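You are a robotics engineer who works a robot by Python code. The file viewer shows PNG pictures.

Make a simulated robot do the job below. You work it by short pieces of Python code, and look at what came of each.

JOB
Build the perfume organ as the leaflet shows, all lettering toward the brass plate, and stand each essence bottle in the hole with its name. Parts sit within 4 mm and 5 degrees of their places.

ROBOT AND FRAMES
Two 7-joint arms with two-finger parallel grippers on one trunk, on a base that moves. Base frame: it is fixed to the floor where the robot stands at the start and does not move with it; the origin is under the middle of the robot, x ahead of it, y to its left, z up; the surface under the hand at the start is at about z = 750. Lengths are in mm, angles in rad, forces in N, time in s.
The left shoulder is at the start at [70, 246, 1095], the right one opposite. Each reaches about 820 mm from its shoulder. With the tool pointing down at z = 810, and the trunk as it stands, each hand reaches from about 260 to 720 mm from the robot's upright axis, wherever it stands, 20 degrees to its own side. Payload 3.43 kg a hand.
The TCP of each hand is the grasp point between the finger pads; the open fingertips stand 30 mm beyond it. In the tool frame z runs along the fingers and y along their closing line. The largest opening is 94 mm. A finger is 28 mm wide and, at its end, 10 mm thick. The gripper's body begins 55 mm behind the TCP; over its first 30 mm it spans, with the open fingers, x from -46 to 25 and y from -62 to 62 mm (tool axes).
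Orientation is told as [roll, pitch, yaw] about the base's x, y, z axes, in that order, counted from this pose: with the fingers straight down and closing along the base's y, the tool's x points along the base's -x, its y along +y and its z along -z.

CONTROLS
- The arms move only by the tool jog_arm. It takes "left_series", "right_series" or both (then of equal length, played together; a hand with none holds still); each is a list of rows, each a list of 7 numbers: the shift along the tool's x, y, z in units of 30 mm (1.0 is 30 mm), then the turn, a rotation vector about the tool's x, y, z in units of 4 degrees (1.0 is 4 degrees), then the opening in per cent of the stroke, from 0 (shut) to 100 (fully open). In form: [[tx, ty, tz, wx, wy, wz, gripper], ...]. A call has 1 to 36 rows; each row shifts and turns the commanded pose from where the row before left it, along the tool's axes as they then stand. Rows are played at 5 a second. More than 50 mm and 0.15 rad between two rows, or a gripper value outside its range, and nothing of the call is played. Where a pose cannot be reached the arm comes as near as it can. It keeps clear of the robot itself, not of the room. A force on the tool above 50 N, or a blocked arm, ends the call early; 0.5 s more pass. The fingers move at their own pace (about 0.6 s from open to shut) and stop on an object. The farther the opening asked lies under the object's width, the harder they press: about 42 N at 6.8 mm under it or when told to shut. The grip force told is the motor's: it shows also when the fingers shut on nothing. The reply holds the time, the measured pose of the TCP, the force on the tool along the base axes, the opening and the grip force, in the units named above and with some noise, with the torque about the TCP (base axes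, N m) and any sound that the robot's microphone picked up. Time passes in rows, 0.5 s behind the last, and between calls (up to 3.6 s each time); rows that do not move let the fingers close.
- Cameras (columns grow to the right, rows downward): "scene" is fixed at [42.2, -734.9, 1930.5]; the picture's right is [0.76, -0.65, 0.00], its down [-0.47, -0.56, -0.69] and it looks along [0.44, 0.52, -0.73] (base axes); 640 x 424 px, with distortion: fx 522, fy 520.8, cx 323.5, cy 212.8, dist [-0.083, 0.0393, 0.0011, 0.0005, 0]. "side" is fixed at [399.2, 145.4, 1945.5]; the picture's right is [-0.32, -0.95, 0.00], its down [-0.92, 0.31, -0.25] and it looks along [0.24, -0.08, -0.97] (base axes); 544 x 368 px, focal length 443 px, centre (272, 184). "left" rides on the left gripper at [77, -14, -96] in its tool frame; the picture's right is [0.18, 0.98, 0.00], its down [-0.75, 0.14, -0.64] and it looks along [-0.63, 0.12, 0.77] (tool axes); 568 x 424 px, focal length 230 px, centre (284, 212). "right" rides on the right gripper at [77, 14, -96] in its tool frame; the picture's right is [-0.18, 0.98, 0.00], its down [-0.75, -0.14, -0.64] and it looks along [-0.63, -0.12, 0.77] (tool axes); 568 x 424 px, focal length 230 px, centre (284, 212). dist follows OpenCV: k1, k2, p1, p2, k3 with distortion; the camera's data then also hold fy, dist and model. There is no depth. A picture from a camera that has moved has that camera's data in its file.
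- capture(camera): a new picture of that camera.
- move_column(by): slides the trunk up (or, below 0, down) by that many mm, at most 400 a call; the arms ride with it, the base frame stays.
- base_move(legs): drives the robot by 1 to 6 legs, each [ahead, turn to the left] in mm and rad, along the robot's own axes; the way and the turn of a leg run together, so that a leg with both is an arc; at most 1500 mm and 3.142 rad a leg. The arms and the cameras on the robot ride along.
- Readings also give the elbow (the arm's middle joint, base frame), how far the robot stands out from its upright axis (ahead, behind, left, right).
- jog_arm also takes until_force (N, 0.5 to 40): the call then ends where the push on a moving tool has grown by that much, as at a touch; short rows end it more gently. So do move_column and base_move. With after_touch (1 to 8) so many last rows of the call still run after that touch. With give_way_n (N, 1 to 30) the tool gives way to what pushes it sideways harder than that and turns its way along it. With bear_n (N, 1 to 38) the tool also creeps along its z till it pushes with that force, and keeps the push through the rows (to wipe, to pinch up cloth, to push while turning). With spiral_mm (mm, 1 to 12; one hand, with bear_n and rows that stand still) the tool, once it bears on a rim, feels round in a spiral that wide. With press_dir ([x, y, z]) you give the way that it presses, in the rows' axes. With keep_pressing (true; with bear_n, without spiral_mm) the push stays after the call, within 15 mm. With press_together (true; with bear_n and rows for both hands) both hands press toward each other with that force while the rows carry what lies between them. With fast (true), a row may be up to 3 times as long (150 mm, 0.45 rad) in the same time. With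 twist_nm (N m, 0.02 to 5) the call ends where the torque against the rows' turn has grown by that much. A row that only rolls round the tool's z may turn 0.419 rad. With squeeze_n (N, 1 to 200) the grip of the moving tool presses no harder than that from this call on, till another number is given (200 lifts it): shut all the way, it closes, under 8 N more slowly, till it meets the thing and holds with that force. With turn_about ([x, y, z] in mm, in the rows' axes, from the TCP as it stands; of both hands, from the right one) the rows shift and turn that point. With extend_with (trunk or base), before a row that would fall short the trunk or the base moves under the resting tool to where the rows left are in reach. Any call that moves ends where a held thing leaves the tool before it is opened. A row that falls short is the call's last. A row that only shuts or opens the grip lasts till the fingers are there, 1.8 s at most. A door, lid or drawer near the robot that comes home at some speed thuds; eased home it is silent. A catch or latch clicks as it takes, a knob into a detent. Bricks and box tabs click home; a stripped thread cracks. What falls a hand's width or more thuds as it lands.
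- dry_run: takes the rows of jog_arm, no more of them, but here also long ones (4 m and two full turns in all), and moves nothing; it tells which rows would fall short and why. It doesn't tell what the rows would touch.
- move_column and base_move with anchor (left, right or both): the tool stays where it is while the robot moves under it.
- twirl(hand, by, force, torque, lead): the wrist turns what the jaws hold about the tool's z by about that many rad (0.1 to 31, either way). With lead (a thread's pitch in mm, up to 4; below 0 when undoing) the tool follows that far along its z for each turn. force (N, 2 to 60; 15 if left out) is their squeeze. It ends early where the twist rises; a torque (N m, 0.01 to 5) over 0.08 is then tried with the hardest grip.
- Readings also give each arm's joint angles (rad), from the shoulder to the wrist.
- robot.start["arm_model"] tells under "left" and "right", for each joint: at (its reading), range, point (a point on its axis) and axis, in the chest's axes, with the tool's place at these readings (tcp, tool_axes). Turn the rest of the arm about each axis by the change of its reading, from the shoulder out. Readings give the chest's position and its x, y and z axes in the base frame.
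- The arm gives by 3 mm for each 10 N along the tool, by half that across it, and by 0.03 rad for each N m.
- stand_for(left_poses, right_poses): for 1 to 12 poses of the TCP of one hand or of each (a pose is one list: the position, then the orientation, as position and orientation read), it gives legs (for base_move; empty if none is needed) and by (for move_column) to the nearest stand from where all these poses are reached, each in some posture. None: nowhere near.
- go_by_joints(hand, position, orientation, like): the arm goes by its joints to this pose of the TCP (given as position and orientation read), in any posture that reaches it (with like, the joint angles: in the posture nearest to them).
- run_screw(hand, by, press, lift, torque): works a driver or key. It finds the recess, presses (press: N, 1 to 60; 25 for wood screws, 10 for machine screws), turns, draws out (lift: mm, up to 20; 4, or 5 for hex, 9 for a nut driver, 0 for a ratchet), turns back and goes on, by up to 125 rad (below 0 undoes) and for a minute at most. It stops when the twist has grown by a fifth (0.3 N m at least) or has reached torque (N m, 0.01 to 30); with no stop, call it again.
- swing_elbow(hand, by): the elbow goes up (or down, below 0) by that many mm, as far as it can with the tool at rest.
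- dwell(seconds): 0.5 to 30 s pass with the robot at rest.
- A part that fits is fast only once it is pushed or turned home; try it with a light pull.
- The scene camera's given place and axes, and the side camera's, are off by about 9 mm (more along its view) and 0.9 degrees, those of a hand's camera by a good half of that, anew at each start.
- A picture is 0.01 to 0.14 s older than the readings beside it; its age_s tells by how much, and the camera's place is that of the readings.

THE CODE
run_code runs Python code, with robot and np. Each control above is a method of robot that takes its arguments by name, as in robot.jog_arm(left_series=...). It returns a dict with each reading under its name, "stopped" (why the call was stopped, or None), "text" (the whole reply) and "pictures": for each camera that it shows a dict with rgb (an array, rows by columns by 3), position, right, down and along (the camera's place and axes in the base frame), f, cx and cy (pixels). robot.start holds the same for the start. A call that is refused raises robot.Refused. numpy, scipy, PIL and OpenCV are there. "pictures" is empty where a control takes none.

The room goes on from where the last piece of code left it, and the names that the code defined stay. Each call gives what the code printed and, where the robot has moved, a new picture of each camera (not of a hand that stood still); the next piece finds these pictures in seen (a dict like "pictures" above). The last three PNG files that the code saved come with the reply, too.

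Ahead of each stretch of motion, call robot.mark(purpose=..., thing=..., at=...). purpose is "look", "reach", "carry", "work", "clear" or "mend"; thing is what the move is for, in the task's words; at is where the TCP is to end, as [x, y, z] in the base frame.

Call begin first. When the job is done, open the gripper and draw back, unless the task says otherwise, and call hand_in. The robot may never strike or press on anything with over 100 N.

Request:
begin()

```text
The code runs in /workdir/runs/start0.
clock: 0.0
left_position: [408.1, 347.1, 1016.4]
left_orientation: [0.001, -0.001, 0.0]
left_ft_force: [-0.5, -0.2, 0.4]
left_wrist_torque: [-0.01, 0.0, 0.0]
left_grip_width: 93.9
left_finger_force: 0.1
left_joint angles: [2.96, -0.15, -0.382, 2.075, 0.559, -1.133, -0.194]
left_elbow: [148.1, 212.3, 1374.6]
right_position: [348.3, -81.6, 1058.6]
right_orientation: [0.0, -0.002, 0.002]
right_ft_force: [-0.4, -0.2, 0.2]
right_wrist_torque: [-0.03, 0.03, 0.01]
right_grip_width: 93.9
right_finger_force: 0.0
right_joint angles: [2.96, 0.318, 0.728, 2.121, -0.024, -1.33, 1.264]
right_elbow: [143.3, -318.8, 1367.1]
trunk travel left (down, up): [-675.0, 165.0]
robot x, y, heading: [-1.7, -2.5, 0.0]
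stands out: [460.0, 272.0, 409.0, 389.0]
chest position: [0.3, 0.1, 1094.1]
chest axes: [[1.0, 0.0, -0.0001], [0.0, 1.0, 0.0], [0.0001, 0.0, 1.0]]
at 0 s; pictures: scene, right, left, side
```

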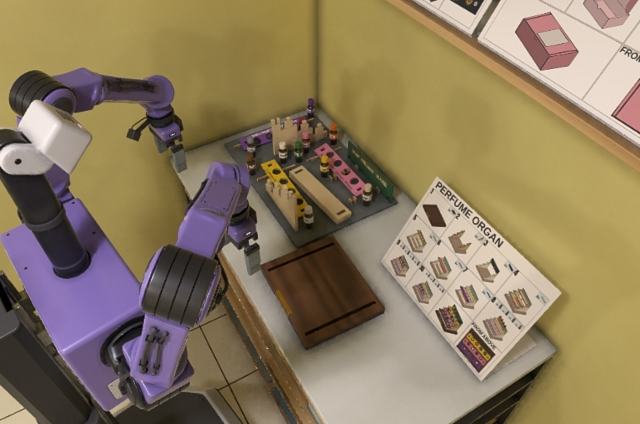

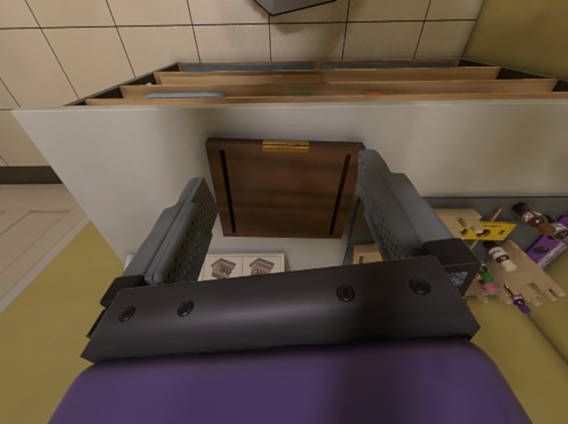

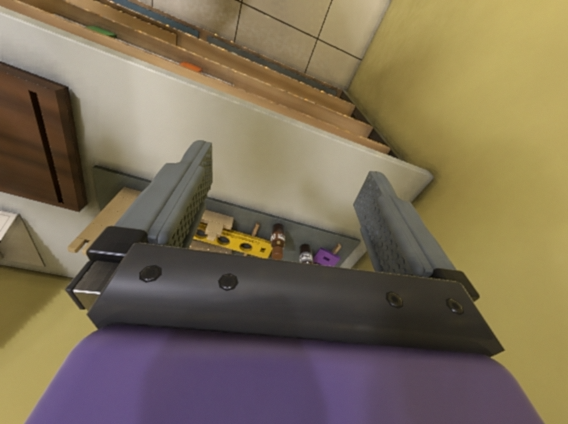

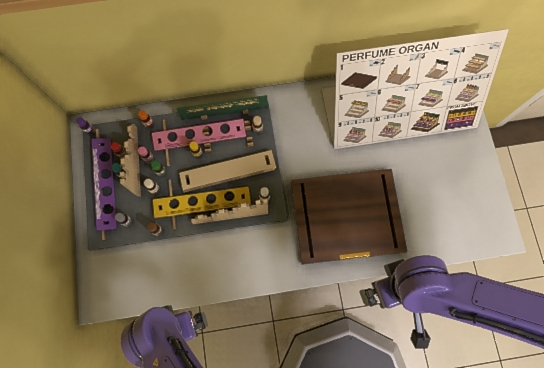

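```python
from PIL import Image
import cv2, os
print(os.getcwd())
print(robot.start.keys())
P=robot.start['pictures']
for k,v in P.items():
    print(k,{a:(b if a!='rgb' else b.shape) for a,b in v.items()})
print(robot.start['arm_model'])
def crop(img,box,s,name):
    im=Image.fromarray(np.asarray(img).astype(np.uint8)).crop(box)
    im=im.resize((int(im.width*s),int(im.height*s)),Image.LANCZOS); im.save(name)
crop(P['side']['rgb'],(320,20,520,160),6,'a.png')
crop(P['side']['rgb'],(60,85,300,260),5,'b.png')
crop(P['scene']['rgb'],(210,85,410,255),6,'c.png')
```

```text
/workdir/runs/start0
dict_keys(['stopped', 'text', 'clock', 'left_position', 'left_orientation', 'left_ft_force', 'left_wrist_torque', 'left_grip_width', 'left_finger_force', 'left_joint angles', 'left_elbow', 'right_position', 'right_orientation', 'right_ft_force', 'right_wrist_torque', 'right_grip_width', 'right_finger_force', 'right_joint angles', 'right_elbow', 'trunk travel left (down, up)', 'robot x, y, heading', 'stands out', 'chest position', 'chest axes', 'pictures', 'arm_model'])
scene {'position': array([  42.2, -734.9, 1930.5]), 'right': array([ 0.7622, -0.6473,  0.    ]), 'down': array([-0.4713, -0.555 , -0.6855]), 'along': array([ 0.4437,  0.5225, -0.7281]), 'f': 522.0, 'cx': 323.5, 'cy': 212.8, 'fy': 520.8, 'dist': array([-0.083 ,  0.0393,  0.0011,  0.0005,  0.    ]), 'model': 'radial', 'age_s': 0.086, 'rgb': (424, 640, 3)}
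right {'position': array([ 274.1,  -66.5, 1153.9]), 'right': array([0.1841, 0.9829, 0.0012]), 'down': array([ 0.7535, -0.1419,  0.6421]), 'along': array([ 0.6313, -0.1173, -0.7667]), 'f': 229.9, 'cx': 284.0, 'cy': 212.0, 'age_s': 0.044, 'rgb': (424, 568, 3)}
left {'position': array([ 332.1,  331.4, 1113.1]), 'right': array([-1.829e-01,  9.831e-01, -4.000e-04]), 'down': array([0.7542, 0.1405, 0.6414]), 'along': array([ 0.6307,  0.1171, -0.7672]), 'f': 229.9, 'cx': 284.0, 'cy': 212.0, 'age_s': 0.021, 'rgb': (424, 568, 3)}
side {'position': array([ 399.2,  145.4, 1945.5]), 'right': array([-0.3202, -0.9474,  0.    ]), 'down': array([-0.9175,  0.3101, -0.2489]), 'along': array([ 0.2358, -0.0797, -0.9685]), 'f': 442.6, 'cx': 272.0, 'cy': 184.0, 'age_s': 0.084, 'rgb': (368, 544, 3)}
{'left': {'at': [2.96008, -0.15097, -0.38188, 2.07537, 0.5592, -1.1322, -0.19373], 'range': [[-1.15192, 2.96706], [-0.40143, 2.56563], [-2.56563, 2.56563], [0.03491, 2.51327], [-2.86234, 2.86234], [-2.86234, 2.86234], [-3.00197, 3.00197]], 'point': [[69.9, 177.0, 0.1], [69.9, 246.2, 0.1], [85.4, 233.2, 84.5], [148.9, 213.6, 278.3], [244.0, 257.3, 241.1], [408.1, 347.2, 111.8], [408.1, 347.2, 56.8]], 'axis': [[0.0, -1.0, 0.0], [-0.9836, 0.0, 0.1804], [-0.1784, 0.1504, -0.9724], [-0.3414, 0.9174, 0.2045], [-0.7215, -0.3953, 0.5685], [0.1664, -0.8497, 0.5003], [-0.0002, 0.0001, 1.0]], 'slides': [False, False, False, False, False, False, False], 'tcp': [408.2, 347.2, -78.2], 'tool_axes': [[-1.0, 0.0002, -0.0002], [0.0002, 1.0, -0.0001], [0.0002, -0.0001, -1.0]]}, 'right': {'at': [2.96008, 0.318, 0.7278, 2.12092, -0.02409, -1.32959, 1.26292], 'range': [[-1.15192, 2.96706], [-0.40143, 2.56563], [-2.56563, 2.56563], [0.03491, 2.51327], [-2.86234, 2.86234], [-2.86234, 2.86234], [-3.00197, 3.00197]], 'point':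 [[69.9, -177.1, 0.1], [69.9, -246.3, 0.1], [84.8, -273.5, 81.2], [142.4, -318.1, 272.6], [219.5, -241.1, 251.5], [348.8, -81.4, 153.9], [348.9, -81.4, 98.9]], 'axis': [[0.0, -1.0, 0.0], [0.9836, 0.0, -0.1804], [0.1714, -0.3127, 0.9342], [-0.6122, 0.7091, 0.3497], [0.5684, 0.7022, -0.4288], [0.8257, -0.2614, -0.4999], [0.0005, 0.0003, -1.0]], 'slides': [False, False, False, False, False, False, False], 'tcp': [348.9, -81.3, -36.1], 'tool_axes': [[-1.0, -0.0011, -0.0005], [-0.0011, 1.0, 0.0003], [0.0005, 0.0003, -1.0]]}}
at 0 s; pictures: a.png, b.png, c.png
```

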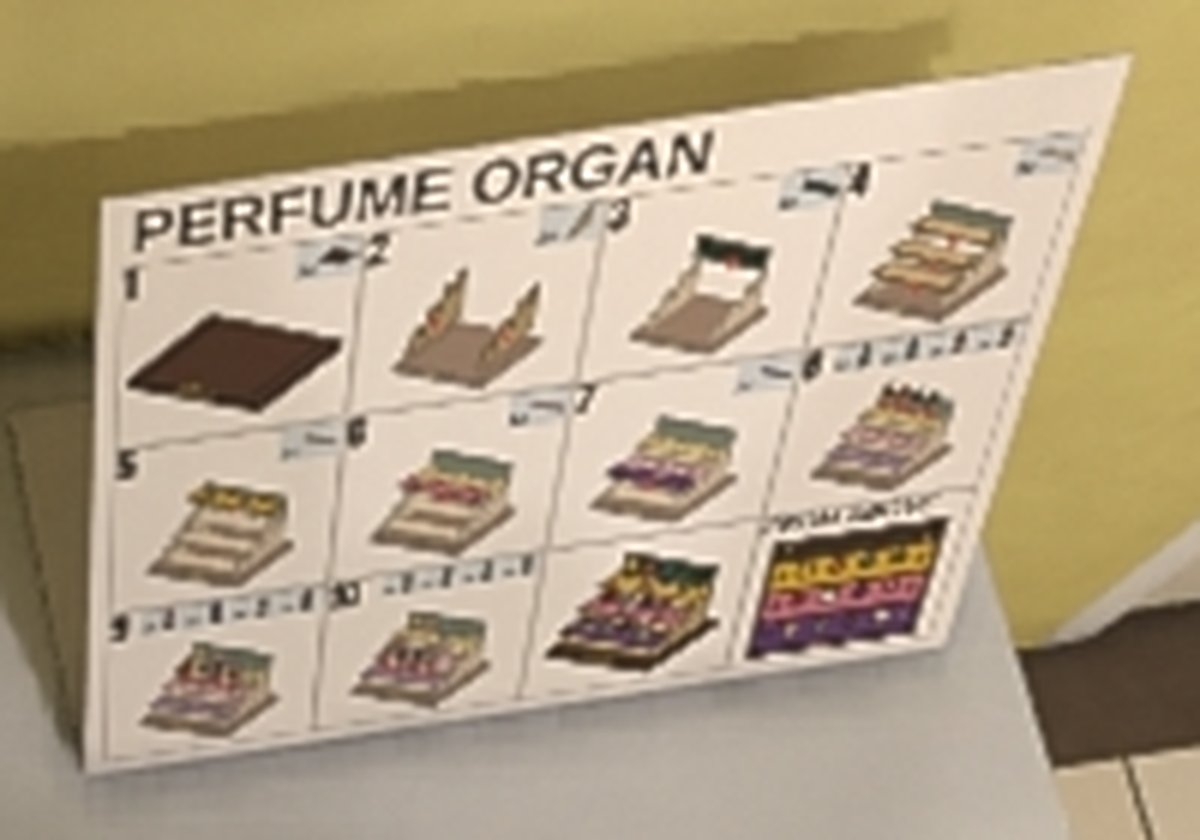

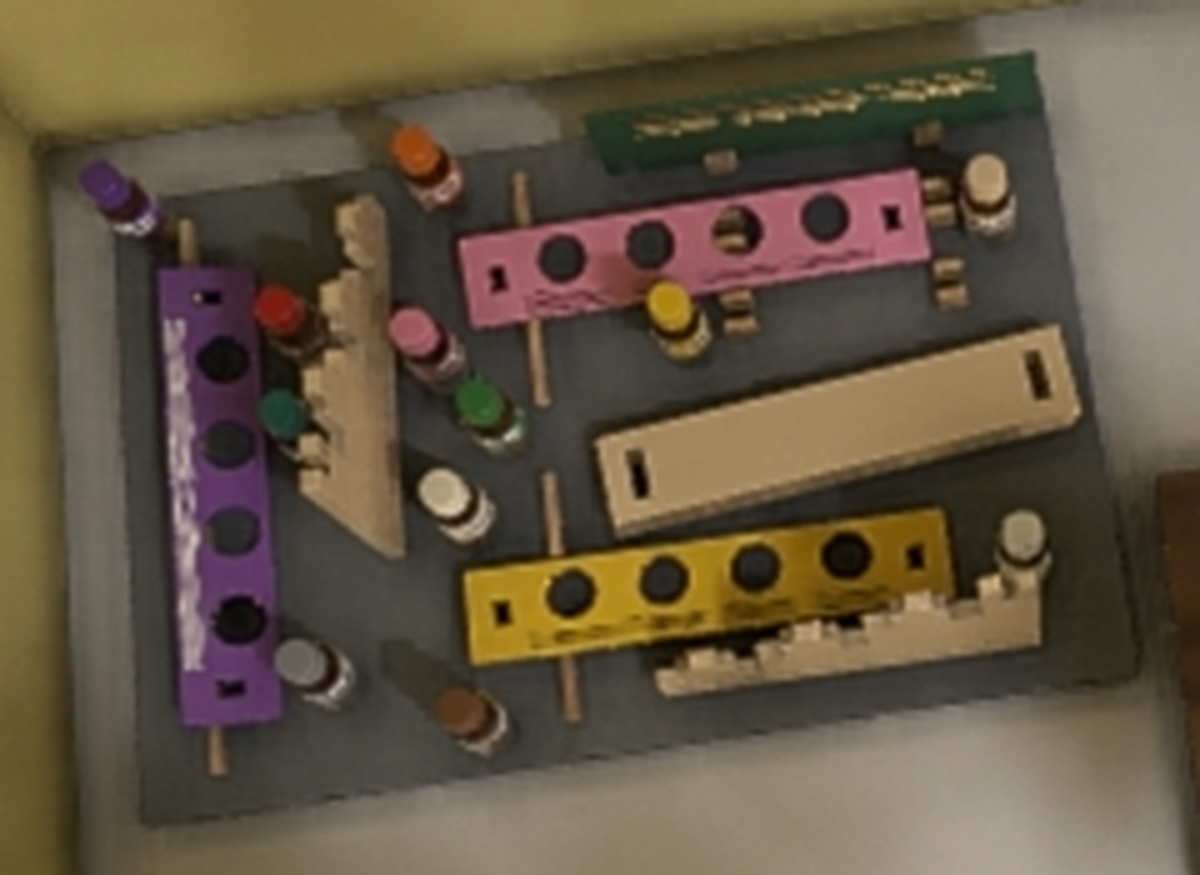

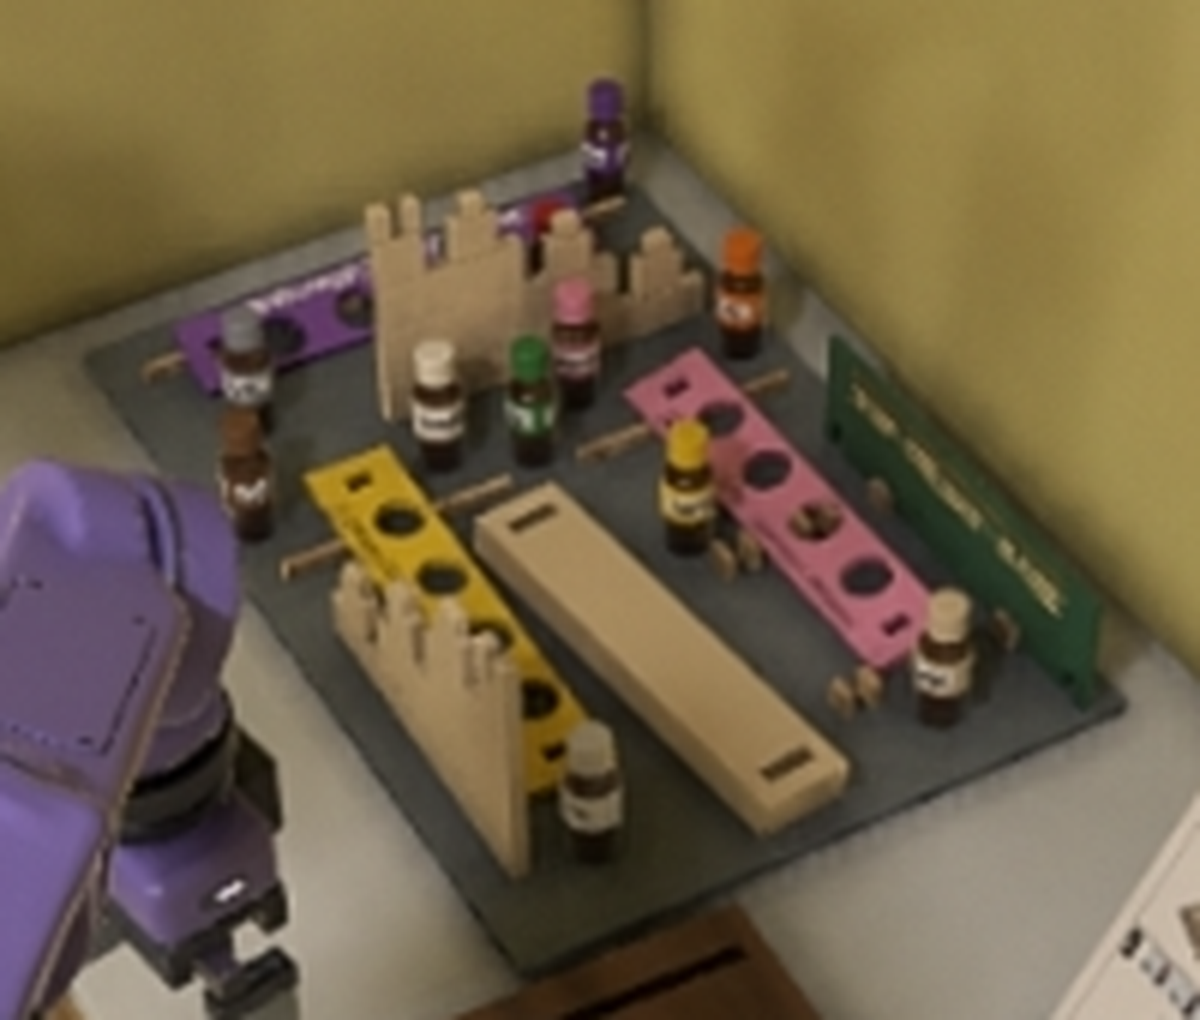

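```python
import time
def cap(cam,n=1):
    out=None;acc=0
    for i in range(n):
        r=robot.capture(camera=cam)
        p=r['pictures'][cam]
        acc=acc+p['rgb'].astype(float); out=dict(p)
    out['rgb']=np.clip(acc/n+0.5,0,255).astype(np.uint8); out['f32']=acc/n
    return out
t=time.time()
S0=cap('scene',8); D0=cap('side',8)
print(time.time()-t)
r=robot.capture(camera='side'); print(r['text'])
crop(S0['rgb'],(375,170,570,390),6,'a.png')
crop(S0['rgb'],(250,225,400,360),7,'b.png')
crop(D0['rgb'],(280,160,420,275),8,'c.png')
```

```text
10.247367143630981
taken
at 0 s; pictures: a.png, b.png, c.png
```

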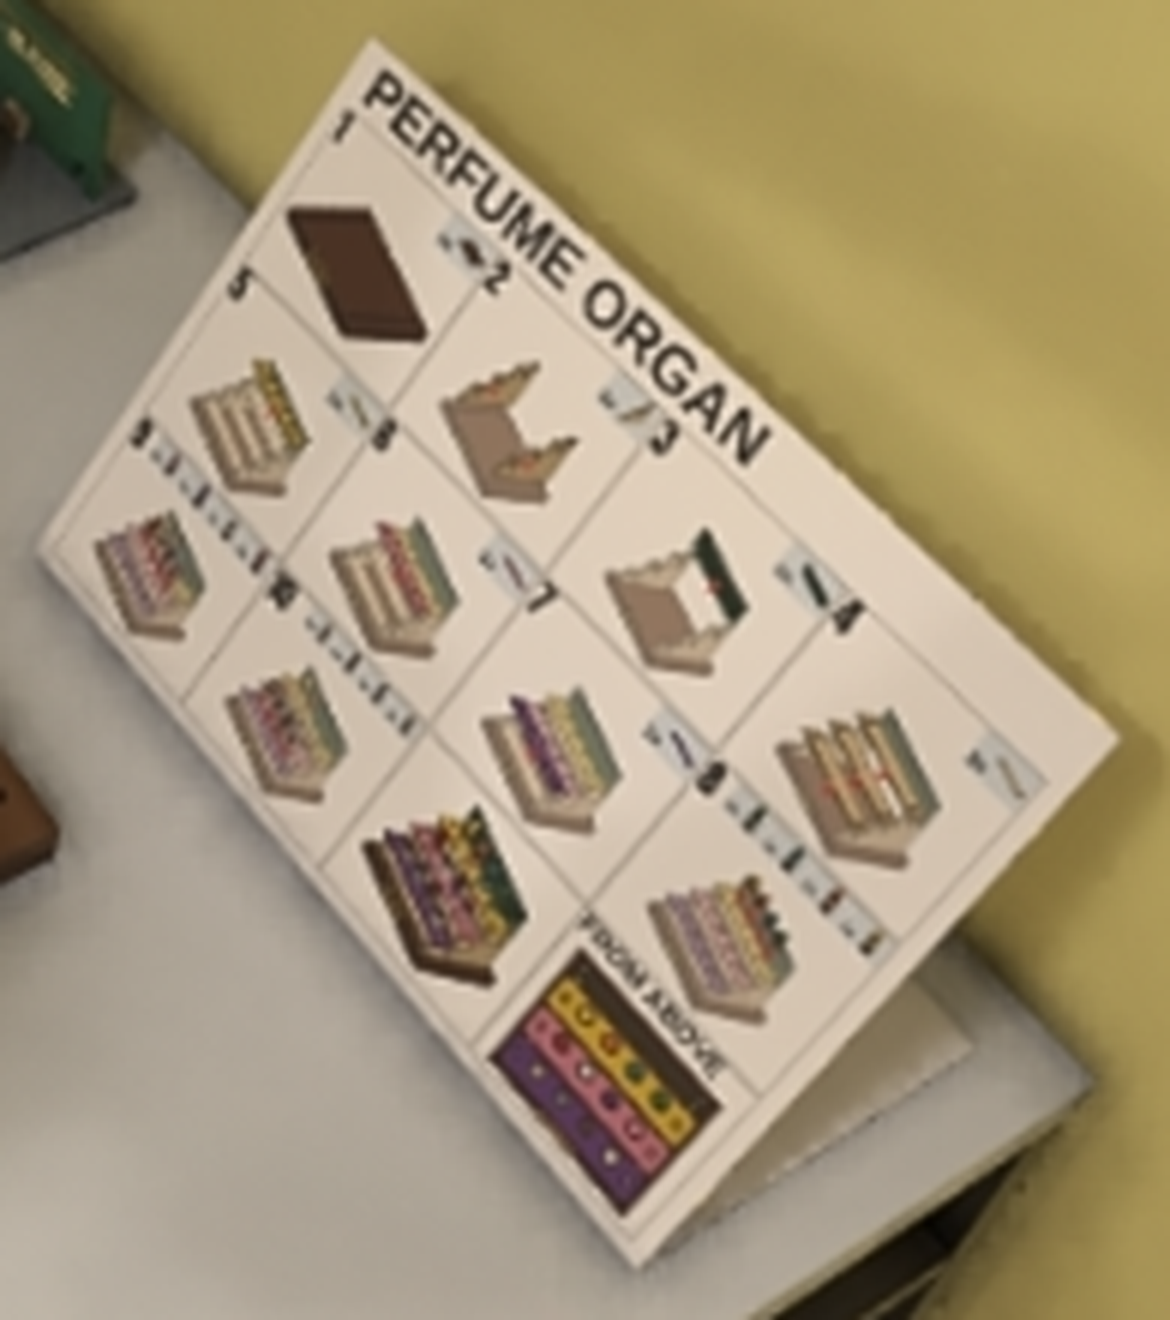

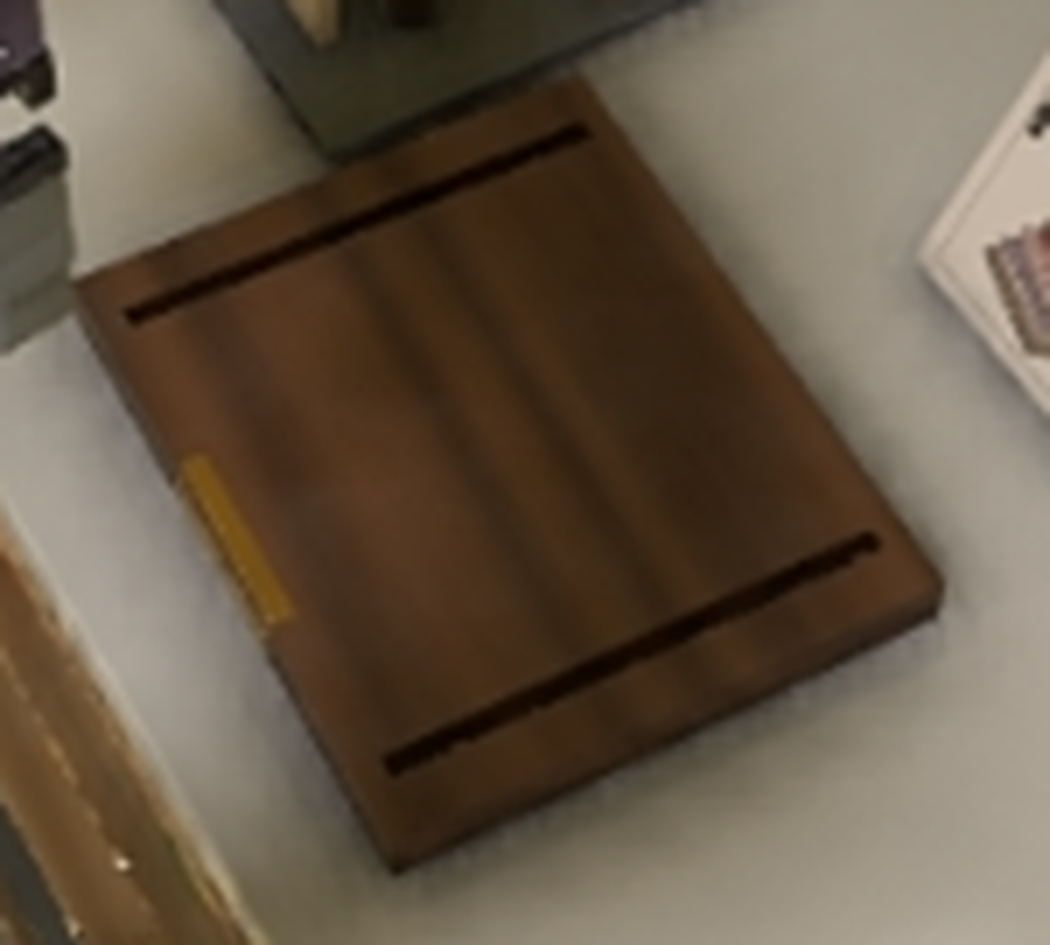

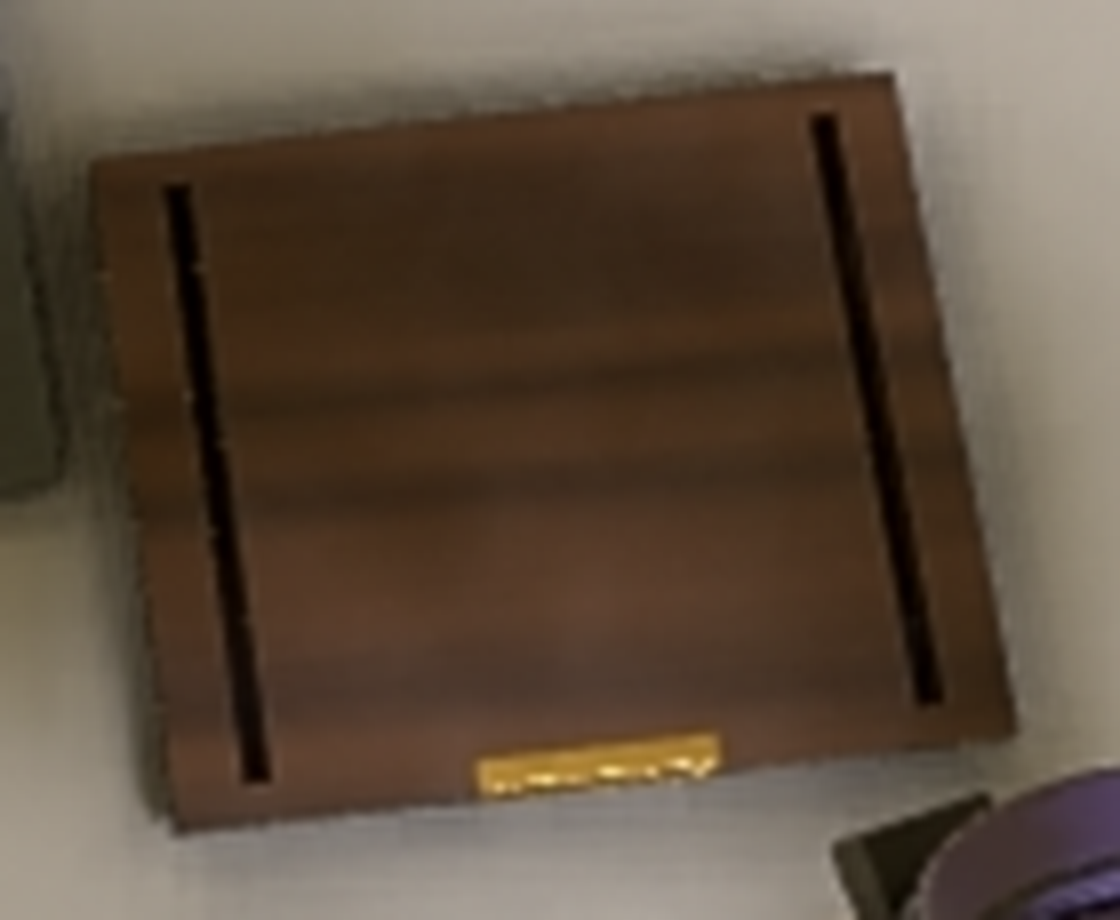

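```python
from scipy.spatial.transform import Rotation as Rot
from scipy.optimize import least_squares
np.set_printoptions(precision=2,suppress=True,linewidth=160)
def camR(c): return np.array([c['right'],c['down'],c['along']],float)
def proj(c,X):
    X=np.atleast_2d(np.asarray(X,float)); q=(X-c['position'])@camR(c).T
    x=q[:,0]/q[:,2]; y=q[:,1]/q[:,2]
    if 'dist' in c and c['dist'] is not None:
        k1,k2,p1,p2,k3=c['dist']; r2=x*x+y*y; g=1+k1*r2+k2*r2*r2+k3*r2**3
        x,y=x*g+2*p1*x*y+p2*(r2+2*x*x), y*g+p1*(r2+2*y*y)+2*p2*x*y
    return np.c_[c['f']*x+c['cx'],c.get('fy',c['f'])*y+c['cy']]
def ray(c,uv):
    u,v=uv; x=(u-c['cx'])/c['f']; y=(v-c['cy'])/c.get('fy',c['f'])
    if 'dist' in c and c['dist'] is not None:
        x,y=cv2.undistortPoints(np.array([[[x,y]]],float),np.eye(3),np.array(c['dist'],float))[0,0]
    d=np.array([x,y,1.])@camR(c); return d/np.linalg.norm(d)
def onz(c,uv,z):
    d=ray(c,uv); return c['position']+d*(z-c['position'][2])/d[2]
def tri(obs):
    A=np.zeros((3,3));b=np.zeros(3)
    for c,uv in obs:
        d=ray(c,uv);M=np.eye(3)-np.outer(d,d);A+=M;b+=M@c['position']
    X=np.linalg.solve(A,b)
    return X,[float(np.linalg.norm(np.cross(ray(c,uv),X-c['position']))) for c,uv in obs]
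def uc(box,s,p): return (box[0]+p[0]/s, box[1]+p[1]/s)   # continuous coords, pixel edges at integers
sb=lambda p:uc((250,225),7,p); db=lambda p:uc((280,160),8,p)
pairs={'slotL_front':(sb((128,318)),db((257,782))),'slotL_back':(sb((588,128)),db((177,184))),
'slotR_front':(sb((388,768)),db((930,704))),'slotR_back':(sb((878,540)),db((823,114))),
'cFL':(sb((74,285)),db((175,833))),'cBL':(sb((578,70)),db((90,160))),'cBR':(sb((944,583)),db((892,72))),'cFR':(sb((395,860)),db((1018,738)))}
sm=lambda p:uc((210,85),6,p); dm=lambda p:uc((60,85),5,p)
pairs.update({'purple':(sm((605,88)),dm((100,178))),'orange':(sm((742,238)),dm((411,145))),'pink':(sm((574,288)),dm((409,326))),
'green':(sm((530,346)),dm((478,398))),'white':(sm((434,350)),dm((440,488))),'grey':(sm((242,318)),dm((297,660))),'brown':(sm((240,418)),dm((458,708))),
'yellow':(sm((688,430)),dm((668,300))),'tan':(sm((950,600)),dm((987,174))),'lgrey':(sm((592,733)),dm((1022,530))),'red':(sm((548,210)),dm((277,305))),
'matFL':(sm((85,355)),dm((143,826))),'matFR':(sm((525,978)),dm((1140,680))),
'sh1':(sm((532,517)),dm((638,474))),'sh2':(sm((788,764)),dm((1037,374))),
'pk1':(sm((677,387)),dm((498,278))),'pk2':(sm((897,625)),dm((892,217))),
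'ye1':(sm((358,482)),dm((502,612))),'ye2':(sm((553,750)),dm((916,556))),
'sgnL':(sm((835,335)),dm((585,115))),'sgnR':(sm((1100,598)),dm((1035,55))),
})
for k,(a,b) in pairs.items():
    X,e=tri([(S0,a),(D0,b)]); print(k,X,np.round(e,1))
```

```text
slotL_front [469.31  12.32 800.97] [9.8 9.8]
slotL_back [665.31 -30.75 800.53] [11.2 11.2]
slotR_front [ 423.42 -202.94  796.73] [10. 10.]
slotR_back [ 619.01 -246.21  796.6 ] [10.9 10.9]
cFL [463.51  41.93 796.98] [10.7 10.7]
cBL [682.05  -5.67 801.62] [11. 11.]
cBR [ 625.4  -274.57  794.77] [10.7 10.7]
cFR [ 404.76 -228.5   788.47] [10.6 10.6]
purple [994.78 472.45 871.16] [12.1 12.1]
orange [962.79 314.3  868.08] [12.5 12.5]
pink [864.77 340.37 868.42] [11.8 11.8]
green [815.58 316.66 868.83] [11.6 11.6]
white [775.02 347.03 869.42] [11. 11.]
grey [712.02 435.44 871.12] [11. 11.]
brown [663.05 366.13 872.51] [10.9 10.9]
yellow [835.92 210.44 867.43] [11.6 11.6]
tan [851.7   31.85 864.52] [12.6 12.6]
lgrey [661.81  75.8  865.41] [11.3 11.3]
red [895.92 401.37 871.51] [11.4 11.4]
matFL [674.39 552.66 793.75] [11.1 11.1]
matFR [584.66  36.53 780.86] [12.7 12.7]
sh1 [766.9  255.86 816.79] [11.1 11.1]
sh2 [753.6   37.68 811.29] [11.2 11.2]
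pk1 [903.46 299.27 803.41] [11.8 11.8]
pk2 [870.19  83.61 798.33] [11.6 11.6]
ye1 [718.77 344.81 810.26] [10.1 10.1]
ye2 [680.9  130.28 797.94] [10. 10.]
sgnL [952.22 224.03 860.85] [11.2 11.2]
sgnR [909.49 -14.17 862.92] [13.1 13.1]
at 0 s; pictures: none, as the robot has not moved
```

```python
R0=cap('right',6); L0=cap('left',6)
def grid(img,box,s,name,step=10,gamma=1.0,pts=None,lines=None,showgrid=True):
    from PIL import ImageDraw
    a=np.asarray(img).astype(float)
    if gamma!=1: a=255*(a/255)**gamma
    box=tuple(int(b) for b in box)
    im=Image.fromarray(np.clip(a,0,255).astype(np.uint8)).crop(box)
    im=im.resize((int(im.width*s),int(im.height*s)),Image.BICUBIC); d=ImageDraw.Draw(im)
    if showgrid:
        for u in range((box[0]//step+1)*step,box[2],step):
            x=(u-box[0])*s; d.line([(x,0),(x,8)],fill=(0,255,255)); d.text((x+2,8),str(u),fill=(0,255,255))
            for v in range((box[1]//step+1)*step,box[3],step):
                y=(v-box[1])*s; d.point([(x,y),(x+1,y),(x,y+1),(x-1,y),(x,y-1)],fill=(0,255,255))
        for v in range((box[1]//step+1)*step,box[3],step):
            y=(v-box[1])*s; d.line([(0,y),(8,y)],fill=(0,255,255)); d.text((10,y-5),str(v),fill=(0,255,255))
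    if pts is not None:
        for p in pts:
            x,y=(p[0]-box[0])*s,(p[1]-box[1])*s; d.line([(x-4,y),(x+4,y)],fill=(255,0,0)); d.line([(x,y-4),(x,y+4)],fill=(255,0,0))
    if lines is not None:
        for L in lines:
            d.line([((p[0]-box[0])*s,(p[1]-box[1])*s) for p in L],fill=(0,255,0))
    im.save(name)
grid(R0['rgb'],(190,125,380,290),6,'a.png',gamma=0.7)
grid(R0['rgb'],(400,180,568,330),7,'b.png',gamma=0.7)
grid(L0['rgb'],(0,50,380,290),3.4,'c.png',step=20,gamma=0.7)
```

```text
at 0 s; pictures: a.png, b.png, c.png
```

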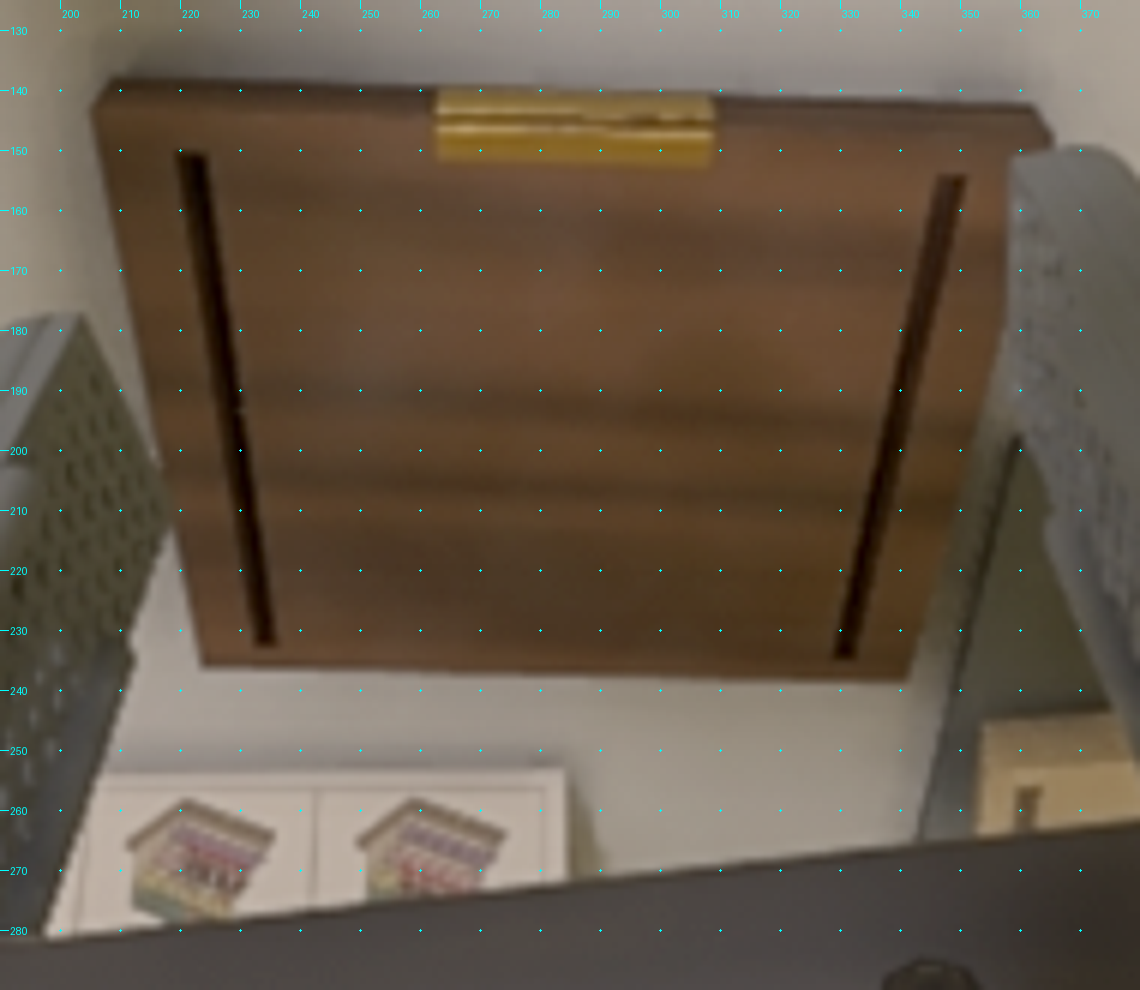

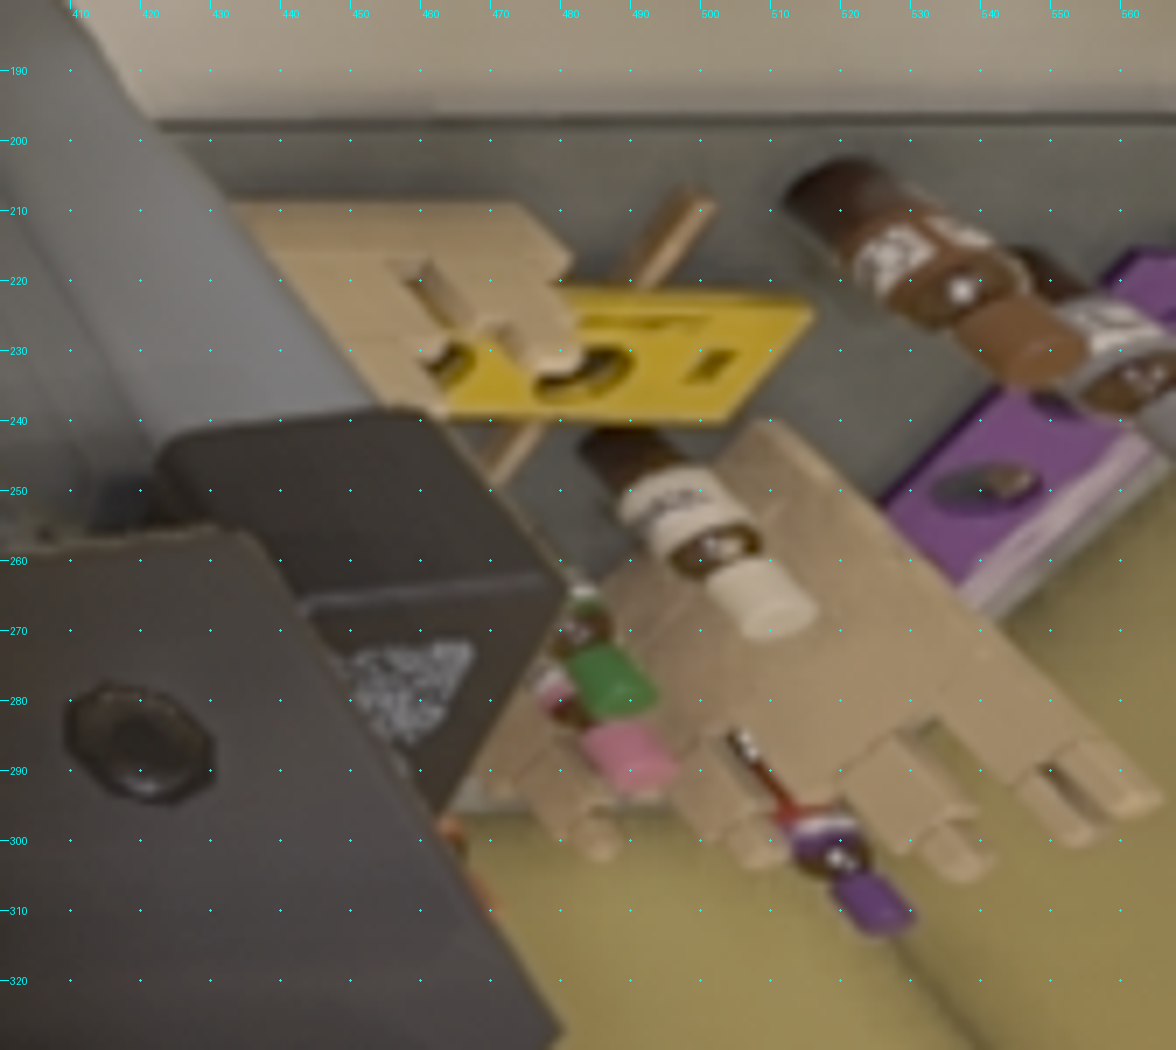

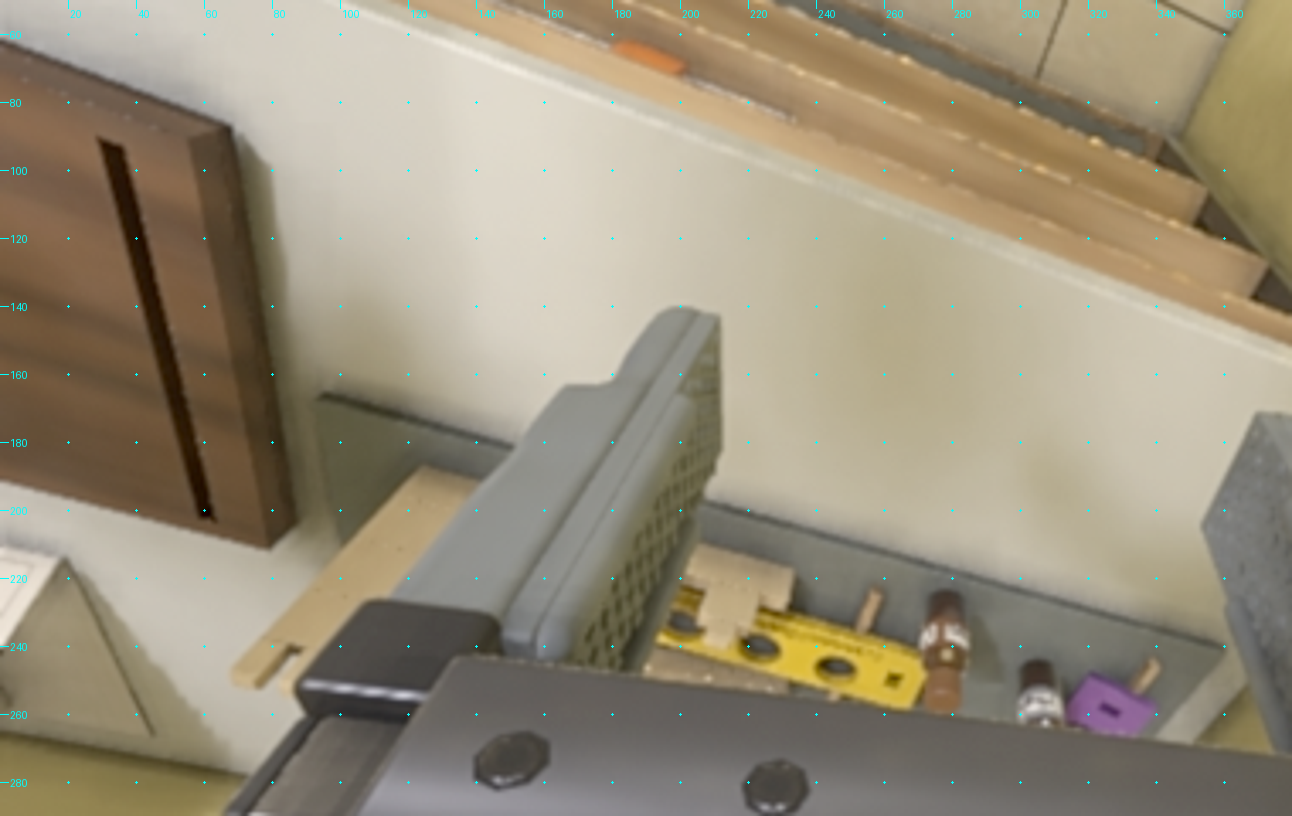

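```python
PIC={'S0':('scene',S0),'D0':('side',D0),'R0':('right',R0),'L0':('left',L0)}
OBS=[]  # (pic, point, uv, sigma)
for k,(a,b) in pairs.items():
    sg=0.6 if k.startswith('slot') else 0.8
    if k in('red','sgnL','sgnR'): sg=1.5
    OBS+= [('S0',k,a,sg),('D0',k,b,sg)]
rb=lambda p:uc((190,125),6,p); rm=lambda p:uc((400,180),7,p); lb=lambda p:uc((0,50),3.4,p)
OBS+=[('R0','slotR_front',rb((192,152)),.5),('R0','slotR_back',rb((266,647)),.5),('R0','slotL_front',rb((953,174)),.5),('R0','slotL_back',rb((844,659)),.5),
('R0','cFR',rb((91,110)),.7),('R0','cBR',rb((202,666)),.6),('R0','cBL',rb((908,682)),.6),('R0','cFL',rb((1054,137)),.8),('R0','matFR',rb((1018,436)),1),
('R0','ye1',rm((712,367)),.8),('R0','white',rm((780,612)),1.2),('R0','green',rm((626,692)),1.2),('R0','pink',rm((642,772)),1.2),('R0','purple',rm((886,916)),1.2),('R0','brown',rm((1046,357)),1.2),
('L0','slotL_front',lb((110,142)),.6),('L0','slotL_back',lb((207,519)),.6),('L0','cBL',lb((270,548)),.7),('L0','cFL',lb((190,137)),.8),('L0','matFR',lb((320,398)),1),('L0','matFL',lb((1222,648)),1),('L0','ye1',lb((893,679)),.7),('L0','brown',lb((943,698)),1.2)]
CORR={k:np.zeros(6) for k in('scene','side','left','right')}
def fix(cam,c,corr=None):
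    p=CORR[cam] if corr is None else corr
    R=camR(c); U,_,Vt=np.linalg.svd(R); R=U@Vt
    o=dict(c); o['position']=np.asarray(c['position'])+p[:3]@R
    Rn=Rot.from_rotvec(p[3:]).as_matrix().T@R
    o['right'],o['down'],o['along']=Rn; return o
PT={}
def bundle(extra=None,verbose=True):
    names=sorted({o[1] for o in OBS if sum(1 for q in OBS if q[1]==o[1])>=2})
    cams=list(CORR)
    X0=[]
    for n in names:
        X0.append(PT[n] if n in PT else tri([(fix(*PIC[o[0]]),o[2]) for o in OBS if o[1]==n])[0])
    idx={n:i for i,n in enumerate(names)}
    by={}
    for o in OBS:
        if o[1] in idx: by.setdefault(o[0],[]).append(o)
    def res(x,detail=False):
        C={c:x[6*i:6*i+6]*np.array([1,1,1,.01,.01,.01]) for i,c in enumerate(cams)}; X=x[24:].reshape(-1,3)
        r=[];det=[]
        for pic,os_ in by.items():
            cam,c=PIC[pic]; e=proj(fix(cam,c,C[cam]),X[[idx[o[1]] for o in os_]])-np.array([o[2] for o in os_])
            r.append((e/np.array([o[3] for o in os_])[:,None]).ravel())
            if detail: det+=[(pic,o[1],ee) for o,ee in zip(os_,e)]
        for c in cams:
            s=np.array([6,6,10,.01,.01,.01])*(1 if c in('scene','side') else .55)
            r.append(C[c]/s)
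        if extra: r.append(np.array(extra({n:X[i] for n,i in idx.items()},C)).ravel())
        if detail: return det
        return np.concatenate(r)
    x0=np.r_[np.concatenate([CORR[c]/np.array([1,1,1,.01,.01,.01]) for c in cams]),np.ravel(X0)]
    s=least_squares(res,x0,loss='soft_l1',f_scale=2)
    for i,c in enumerate(cams): CORR[c]=s.x[6*i:6*i+6]*np.array([1,1,1,.01,.01,.01])
    for n,i in idx.items(): PT[n]=s.x[24:].reshape(-1,3)[i]
    cov=np.linalg.pinv(s.jac.T@s.jac); sd=np.sqrt(np.diag(cov))
    if verbose:
        print('cost',s.cost)
        for i,c in enumerate(cams): print(c,CORR[c][:3],np.degrees(CORR[c][3:]),'sd',sd[6*i:6*i+3],sd[6*i+3:6*i+6]*.573)
        for n,i in idx.items(): print(n,PT[n],'sd',sd[24+3*i:27+3*i])
        for p,n,e in res(s.x,True):
            if np.linalg.norm(e)>1.3: print('  big',p,n,e)
def extra(X,C):
    r=[]
    g=['slotL_front','slotL_back','slotR_front','slotR_back','cFL','cBL','cBR','cFR']
    zm=np.mean([X[n][2] for n in g]); r+=[(X[n][2]-zm)/0.3 for n in g]
    g=['purple','orange','pink','green','white','grey','brown','yellow','tan','lgrey']
    zm=np.mean([X[n][2] for n in g]); r+=[(X[n][2]-zm)/1.5 for n in g]
    r+=[(X['matFL'][2]-X['matFR'][2])/.5]
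    return r
bundle(extra)
```

```text
cost 12.743893774702835
scene [-1.82  2.44  1.16] [-0.57 -0.23  0.12] sd [5.14 5.16 7.7 ] [0.2  0.22 0.26]
side [-2.99 -2.79 -1.35] [ 0.28 -0.04 -0.04] sd [5.2  5.41 5.68] [0.29 0.26 0.22]
left [-1.21  2.17  1.43] [-0.18  0.09 -0.09] sd [2.92 2.87 4.03] [0.27 0.25 0.21]
right [-0.22 -2.43 -2.9 ] [ 0.17 -0.   -0.1 ] sd [2.62 2.79 3.87] [0.24 0.21 0.19]
brown [670.61 380.25 836.99] sd [4.99 3.83 5.02]
cBL [687.38  -4.18 774.16] sd [4.77 3.06 4.85]
cBR [ 628.36 -277.3   774.15] sd [4.6  3.88 4.85]
cFL [463.98  43.95 774.09] sd [3.68 2.79 4.85]
cFR [ 404.96 -229.93  774.12] sd [3.65 3.51 4.85]
green [825.77 327.89 836.71] sd [5.93 3.99 5.16]
grey [720.69 450.46 836.89] sd [5.46 4.5  5.22]
lgrey [667.67  79.93 837.2 ] sd [4.77 3.28 5.15]
matFL [683.25 572.28 753.87] sd [5.49 5.18 5.34]
matFR [589.71  40.41 753.86] sd [4.43 3.04 5.32]
orange [976.39 325.14 836.85] sd [7.03 4.36 5.22]
pink [876.41 351.67 836.84] sd [6.31 4.18 5.18]
pk1 [916.   309.75 770.15] sd [7.21 4.65 7.87]
pk2 [879.97  87.96 769.83] sd [6.53 3.86 7.15]
purple [1010.95  488.86  836.67] sd [7.51 5.13 5.25]
red [909.46 415.45 837.56] sd [ 8.9   6.89 11.57]
sgnL [965.08 232.15 831.05] sd [ 9.03  5.65 10.83]
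sgnR [919.16 -11.79 837.65] sd [8.   4.78 9.54]
sh1 [775.63 264.6  785.41] sd [5.96 4.15 7.3 ]
sh2 [760.57  40.7  784.47] sd [5.58 3.58 6.71]
slotL_back [670.12 -29.37 774.2 ] sd [4.62 3.04 4.86]
slotL_front [470.66  13.82 774.25] sd [3.67 2.77 4.84]
slotR_back [ 622.52 -248.81  774.17] sd [4.48 3.67 4.85]
slotR_front [ 423.2  -205.23  774.17] sd [3.61 3.3  4.85]
tan [861.26  35.3  837.1 ] sd [5.96 3.6  5.16]
white [784.63 359.1  836.86] sd [5.69 4.07 5.15]
ye1 [726.94 356.04 779.17] sd [5.46 3.77 5.42]
ye2 [686.85 135.23 769.35] sd [5.25 3.63 6.97]
yellow [846.37 218.32 837.03] sd [5.98 3.77 5.19]
  big S0 cFR [-0.41 -1.72]
  big L0 matFR [-0.26 -1.39]
at 0 s; pictures: none, as the robot has not moved
```

```python
def F(k): return fix(*PIC[k])
def ortho(c,z,xr,yr,s,name,gamma=0.8,step=50,img=None,T=None):
    # top view, picture up = +x, picture left = +y ; T: optional (origin2, angle) frame
    from PIL import ImageDraw
    W=int((yr[1]-yr[0])*s);H=int((xr[1]-xr[0])*s)
    yy,xx=np.meshgrid(yr[1]-(np.arange(W)+.5)/s,xr[1]-(np.arange(H)+.5)/s)
    Q=np.c_[xx.ravel(),yy.ravel(),np.full(xx.size,float(z))]
    if T is not None:
        a=T[1]; Q[:,:2]=Q[:,:2]@np.array([[np.cos(a),np.sin(a)],[-np.sin(a),np.cos(a)]])+T[0]
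    uv=proj(c,Q)-.5
    uv[((Q-c['position'])@c['along'])<=0]=-10
    src=c.get('f32',c['rgb']).astype(np.float32)
    o=cv2.remap(src,uv[:,0].reshape(H,W).astype(np.float32),uv[:,1].reshape(H,W).astype(np.float32),cv2.INTER_CUBIC)
    o=255*(np.clip(o,0,255)/255)**gamma
    if name is None: return o
    im=Image.fromarray(o.astype(np.uint8)); d=ImageDraw.Draw(im)
    for x in range(int(np.ceil(xr[0]/step))*step,int(xr[1]),step):
        d.text((2,(xr[1]-x)*s-5),str(x),fill=(0,255,255))
        for y in range(int(np.ceil(yr[0]/step))*step,int(yr[1]),step):
            u,v=(yr[1]-y)*s,(xr[1]-x)*s; d.point([(u,v),(u+1,v),(u-1,v),(u,v+1),(u,v-1)],fill=(0,255,255))
    for y in range(int(np.ceil(yr[0]/step))*step,int(yr[1]),step): d.text(((yr[1]-y)*s-8,2),str(y),fill=(0,255,255))
    im.save(name)
ortho(F('D0'),750,(100,1150),(-700,800),0.85,'a.png',step=100)
grid(D0['rgb'],(0,230,544,368),2.5,'b.png',step=20,gamma=.7)
grid(S0['rgb'],(0,0,400,424),2.7,'c.png',step=20,gamma=.7)
for n,uv in dict(FL=(79,324),FR=(525,252),BL=(68,114)).items(): print(n,onz(F('D0'),uv,750))
print(onz(F('L0'),(436,177),750),onz(F('R0'),(12,110),750),onz(F('S0'),(557,350),750))
```

```text
FL [505.05 639.55 750.  ]
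FR [ 303.75 -536.4   750.  ]
BL [1090.44  544.46  750.  ]
[501.47 645.13 750.  ] [ 300.17 -534.15  750.  ] [ 880.8  -638.44  750.  ]
at 0 s; pictures: a.png, b.png, c.png
```

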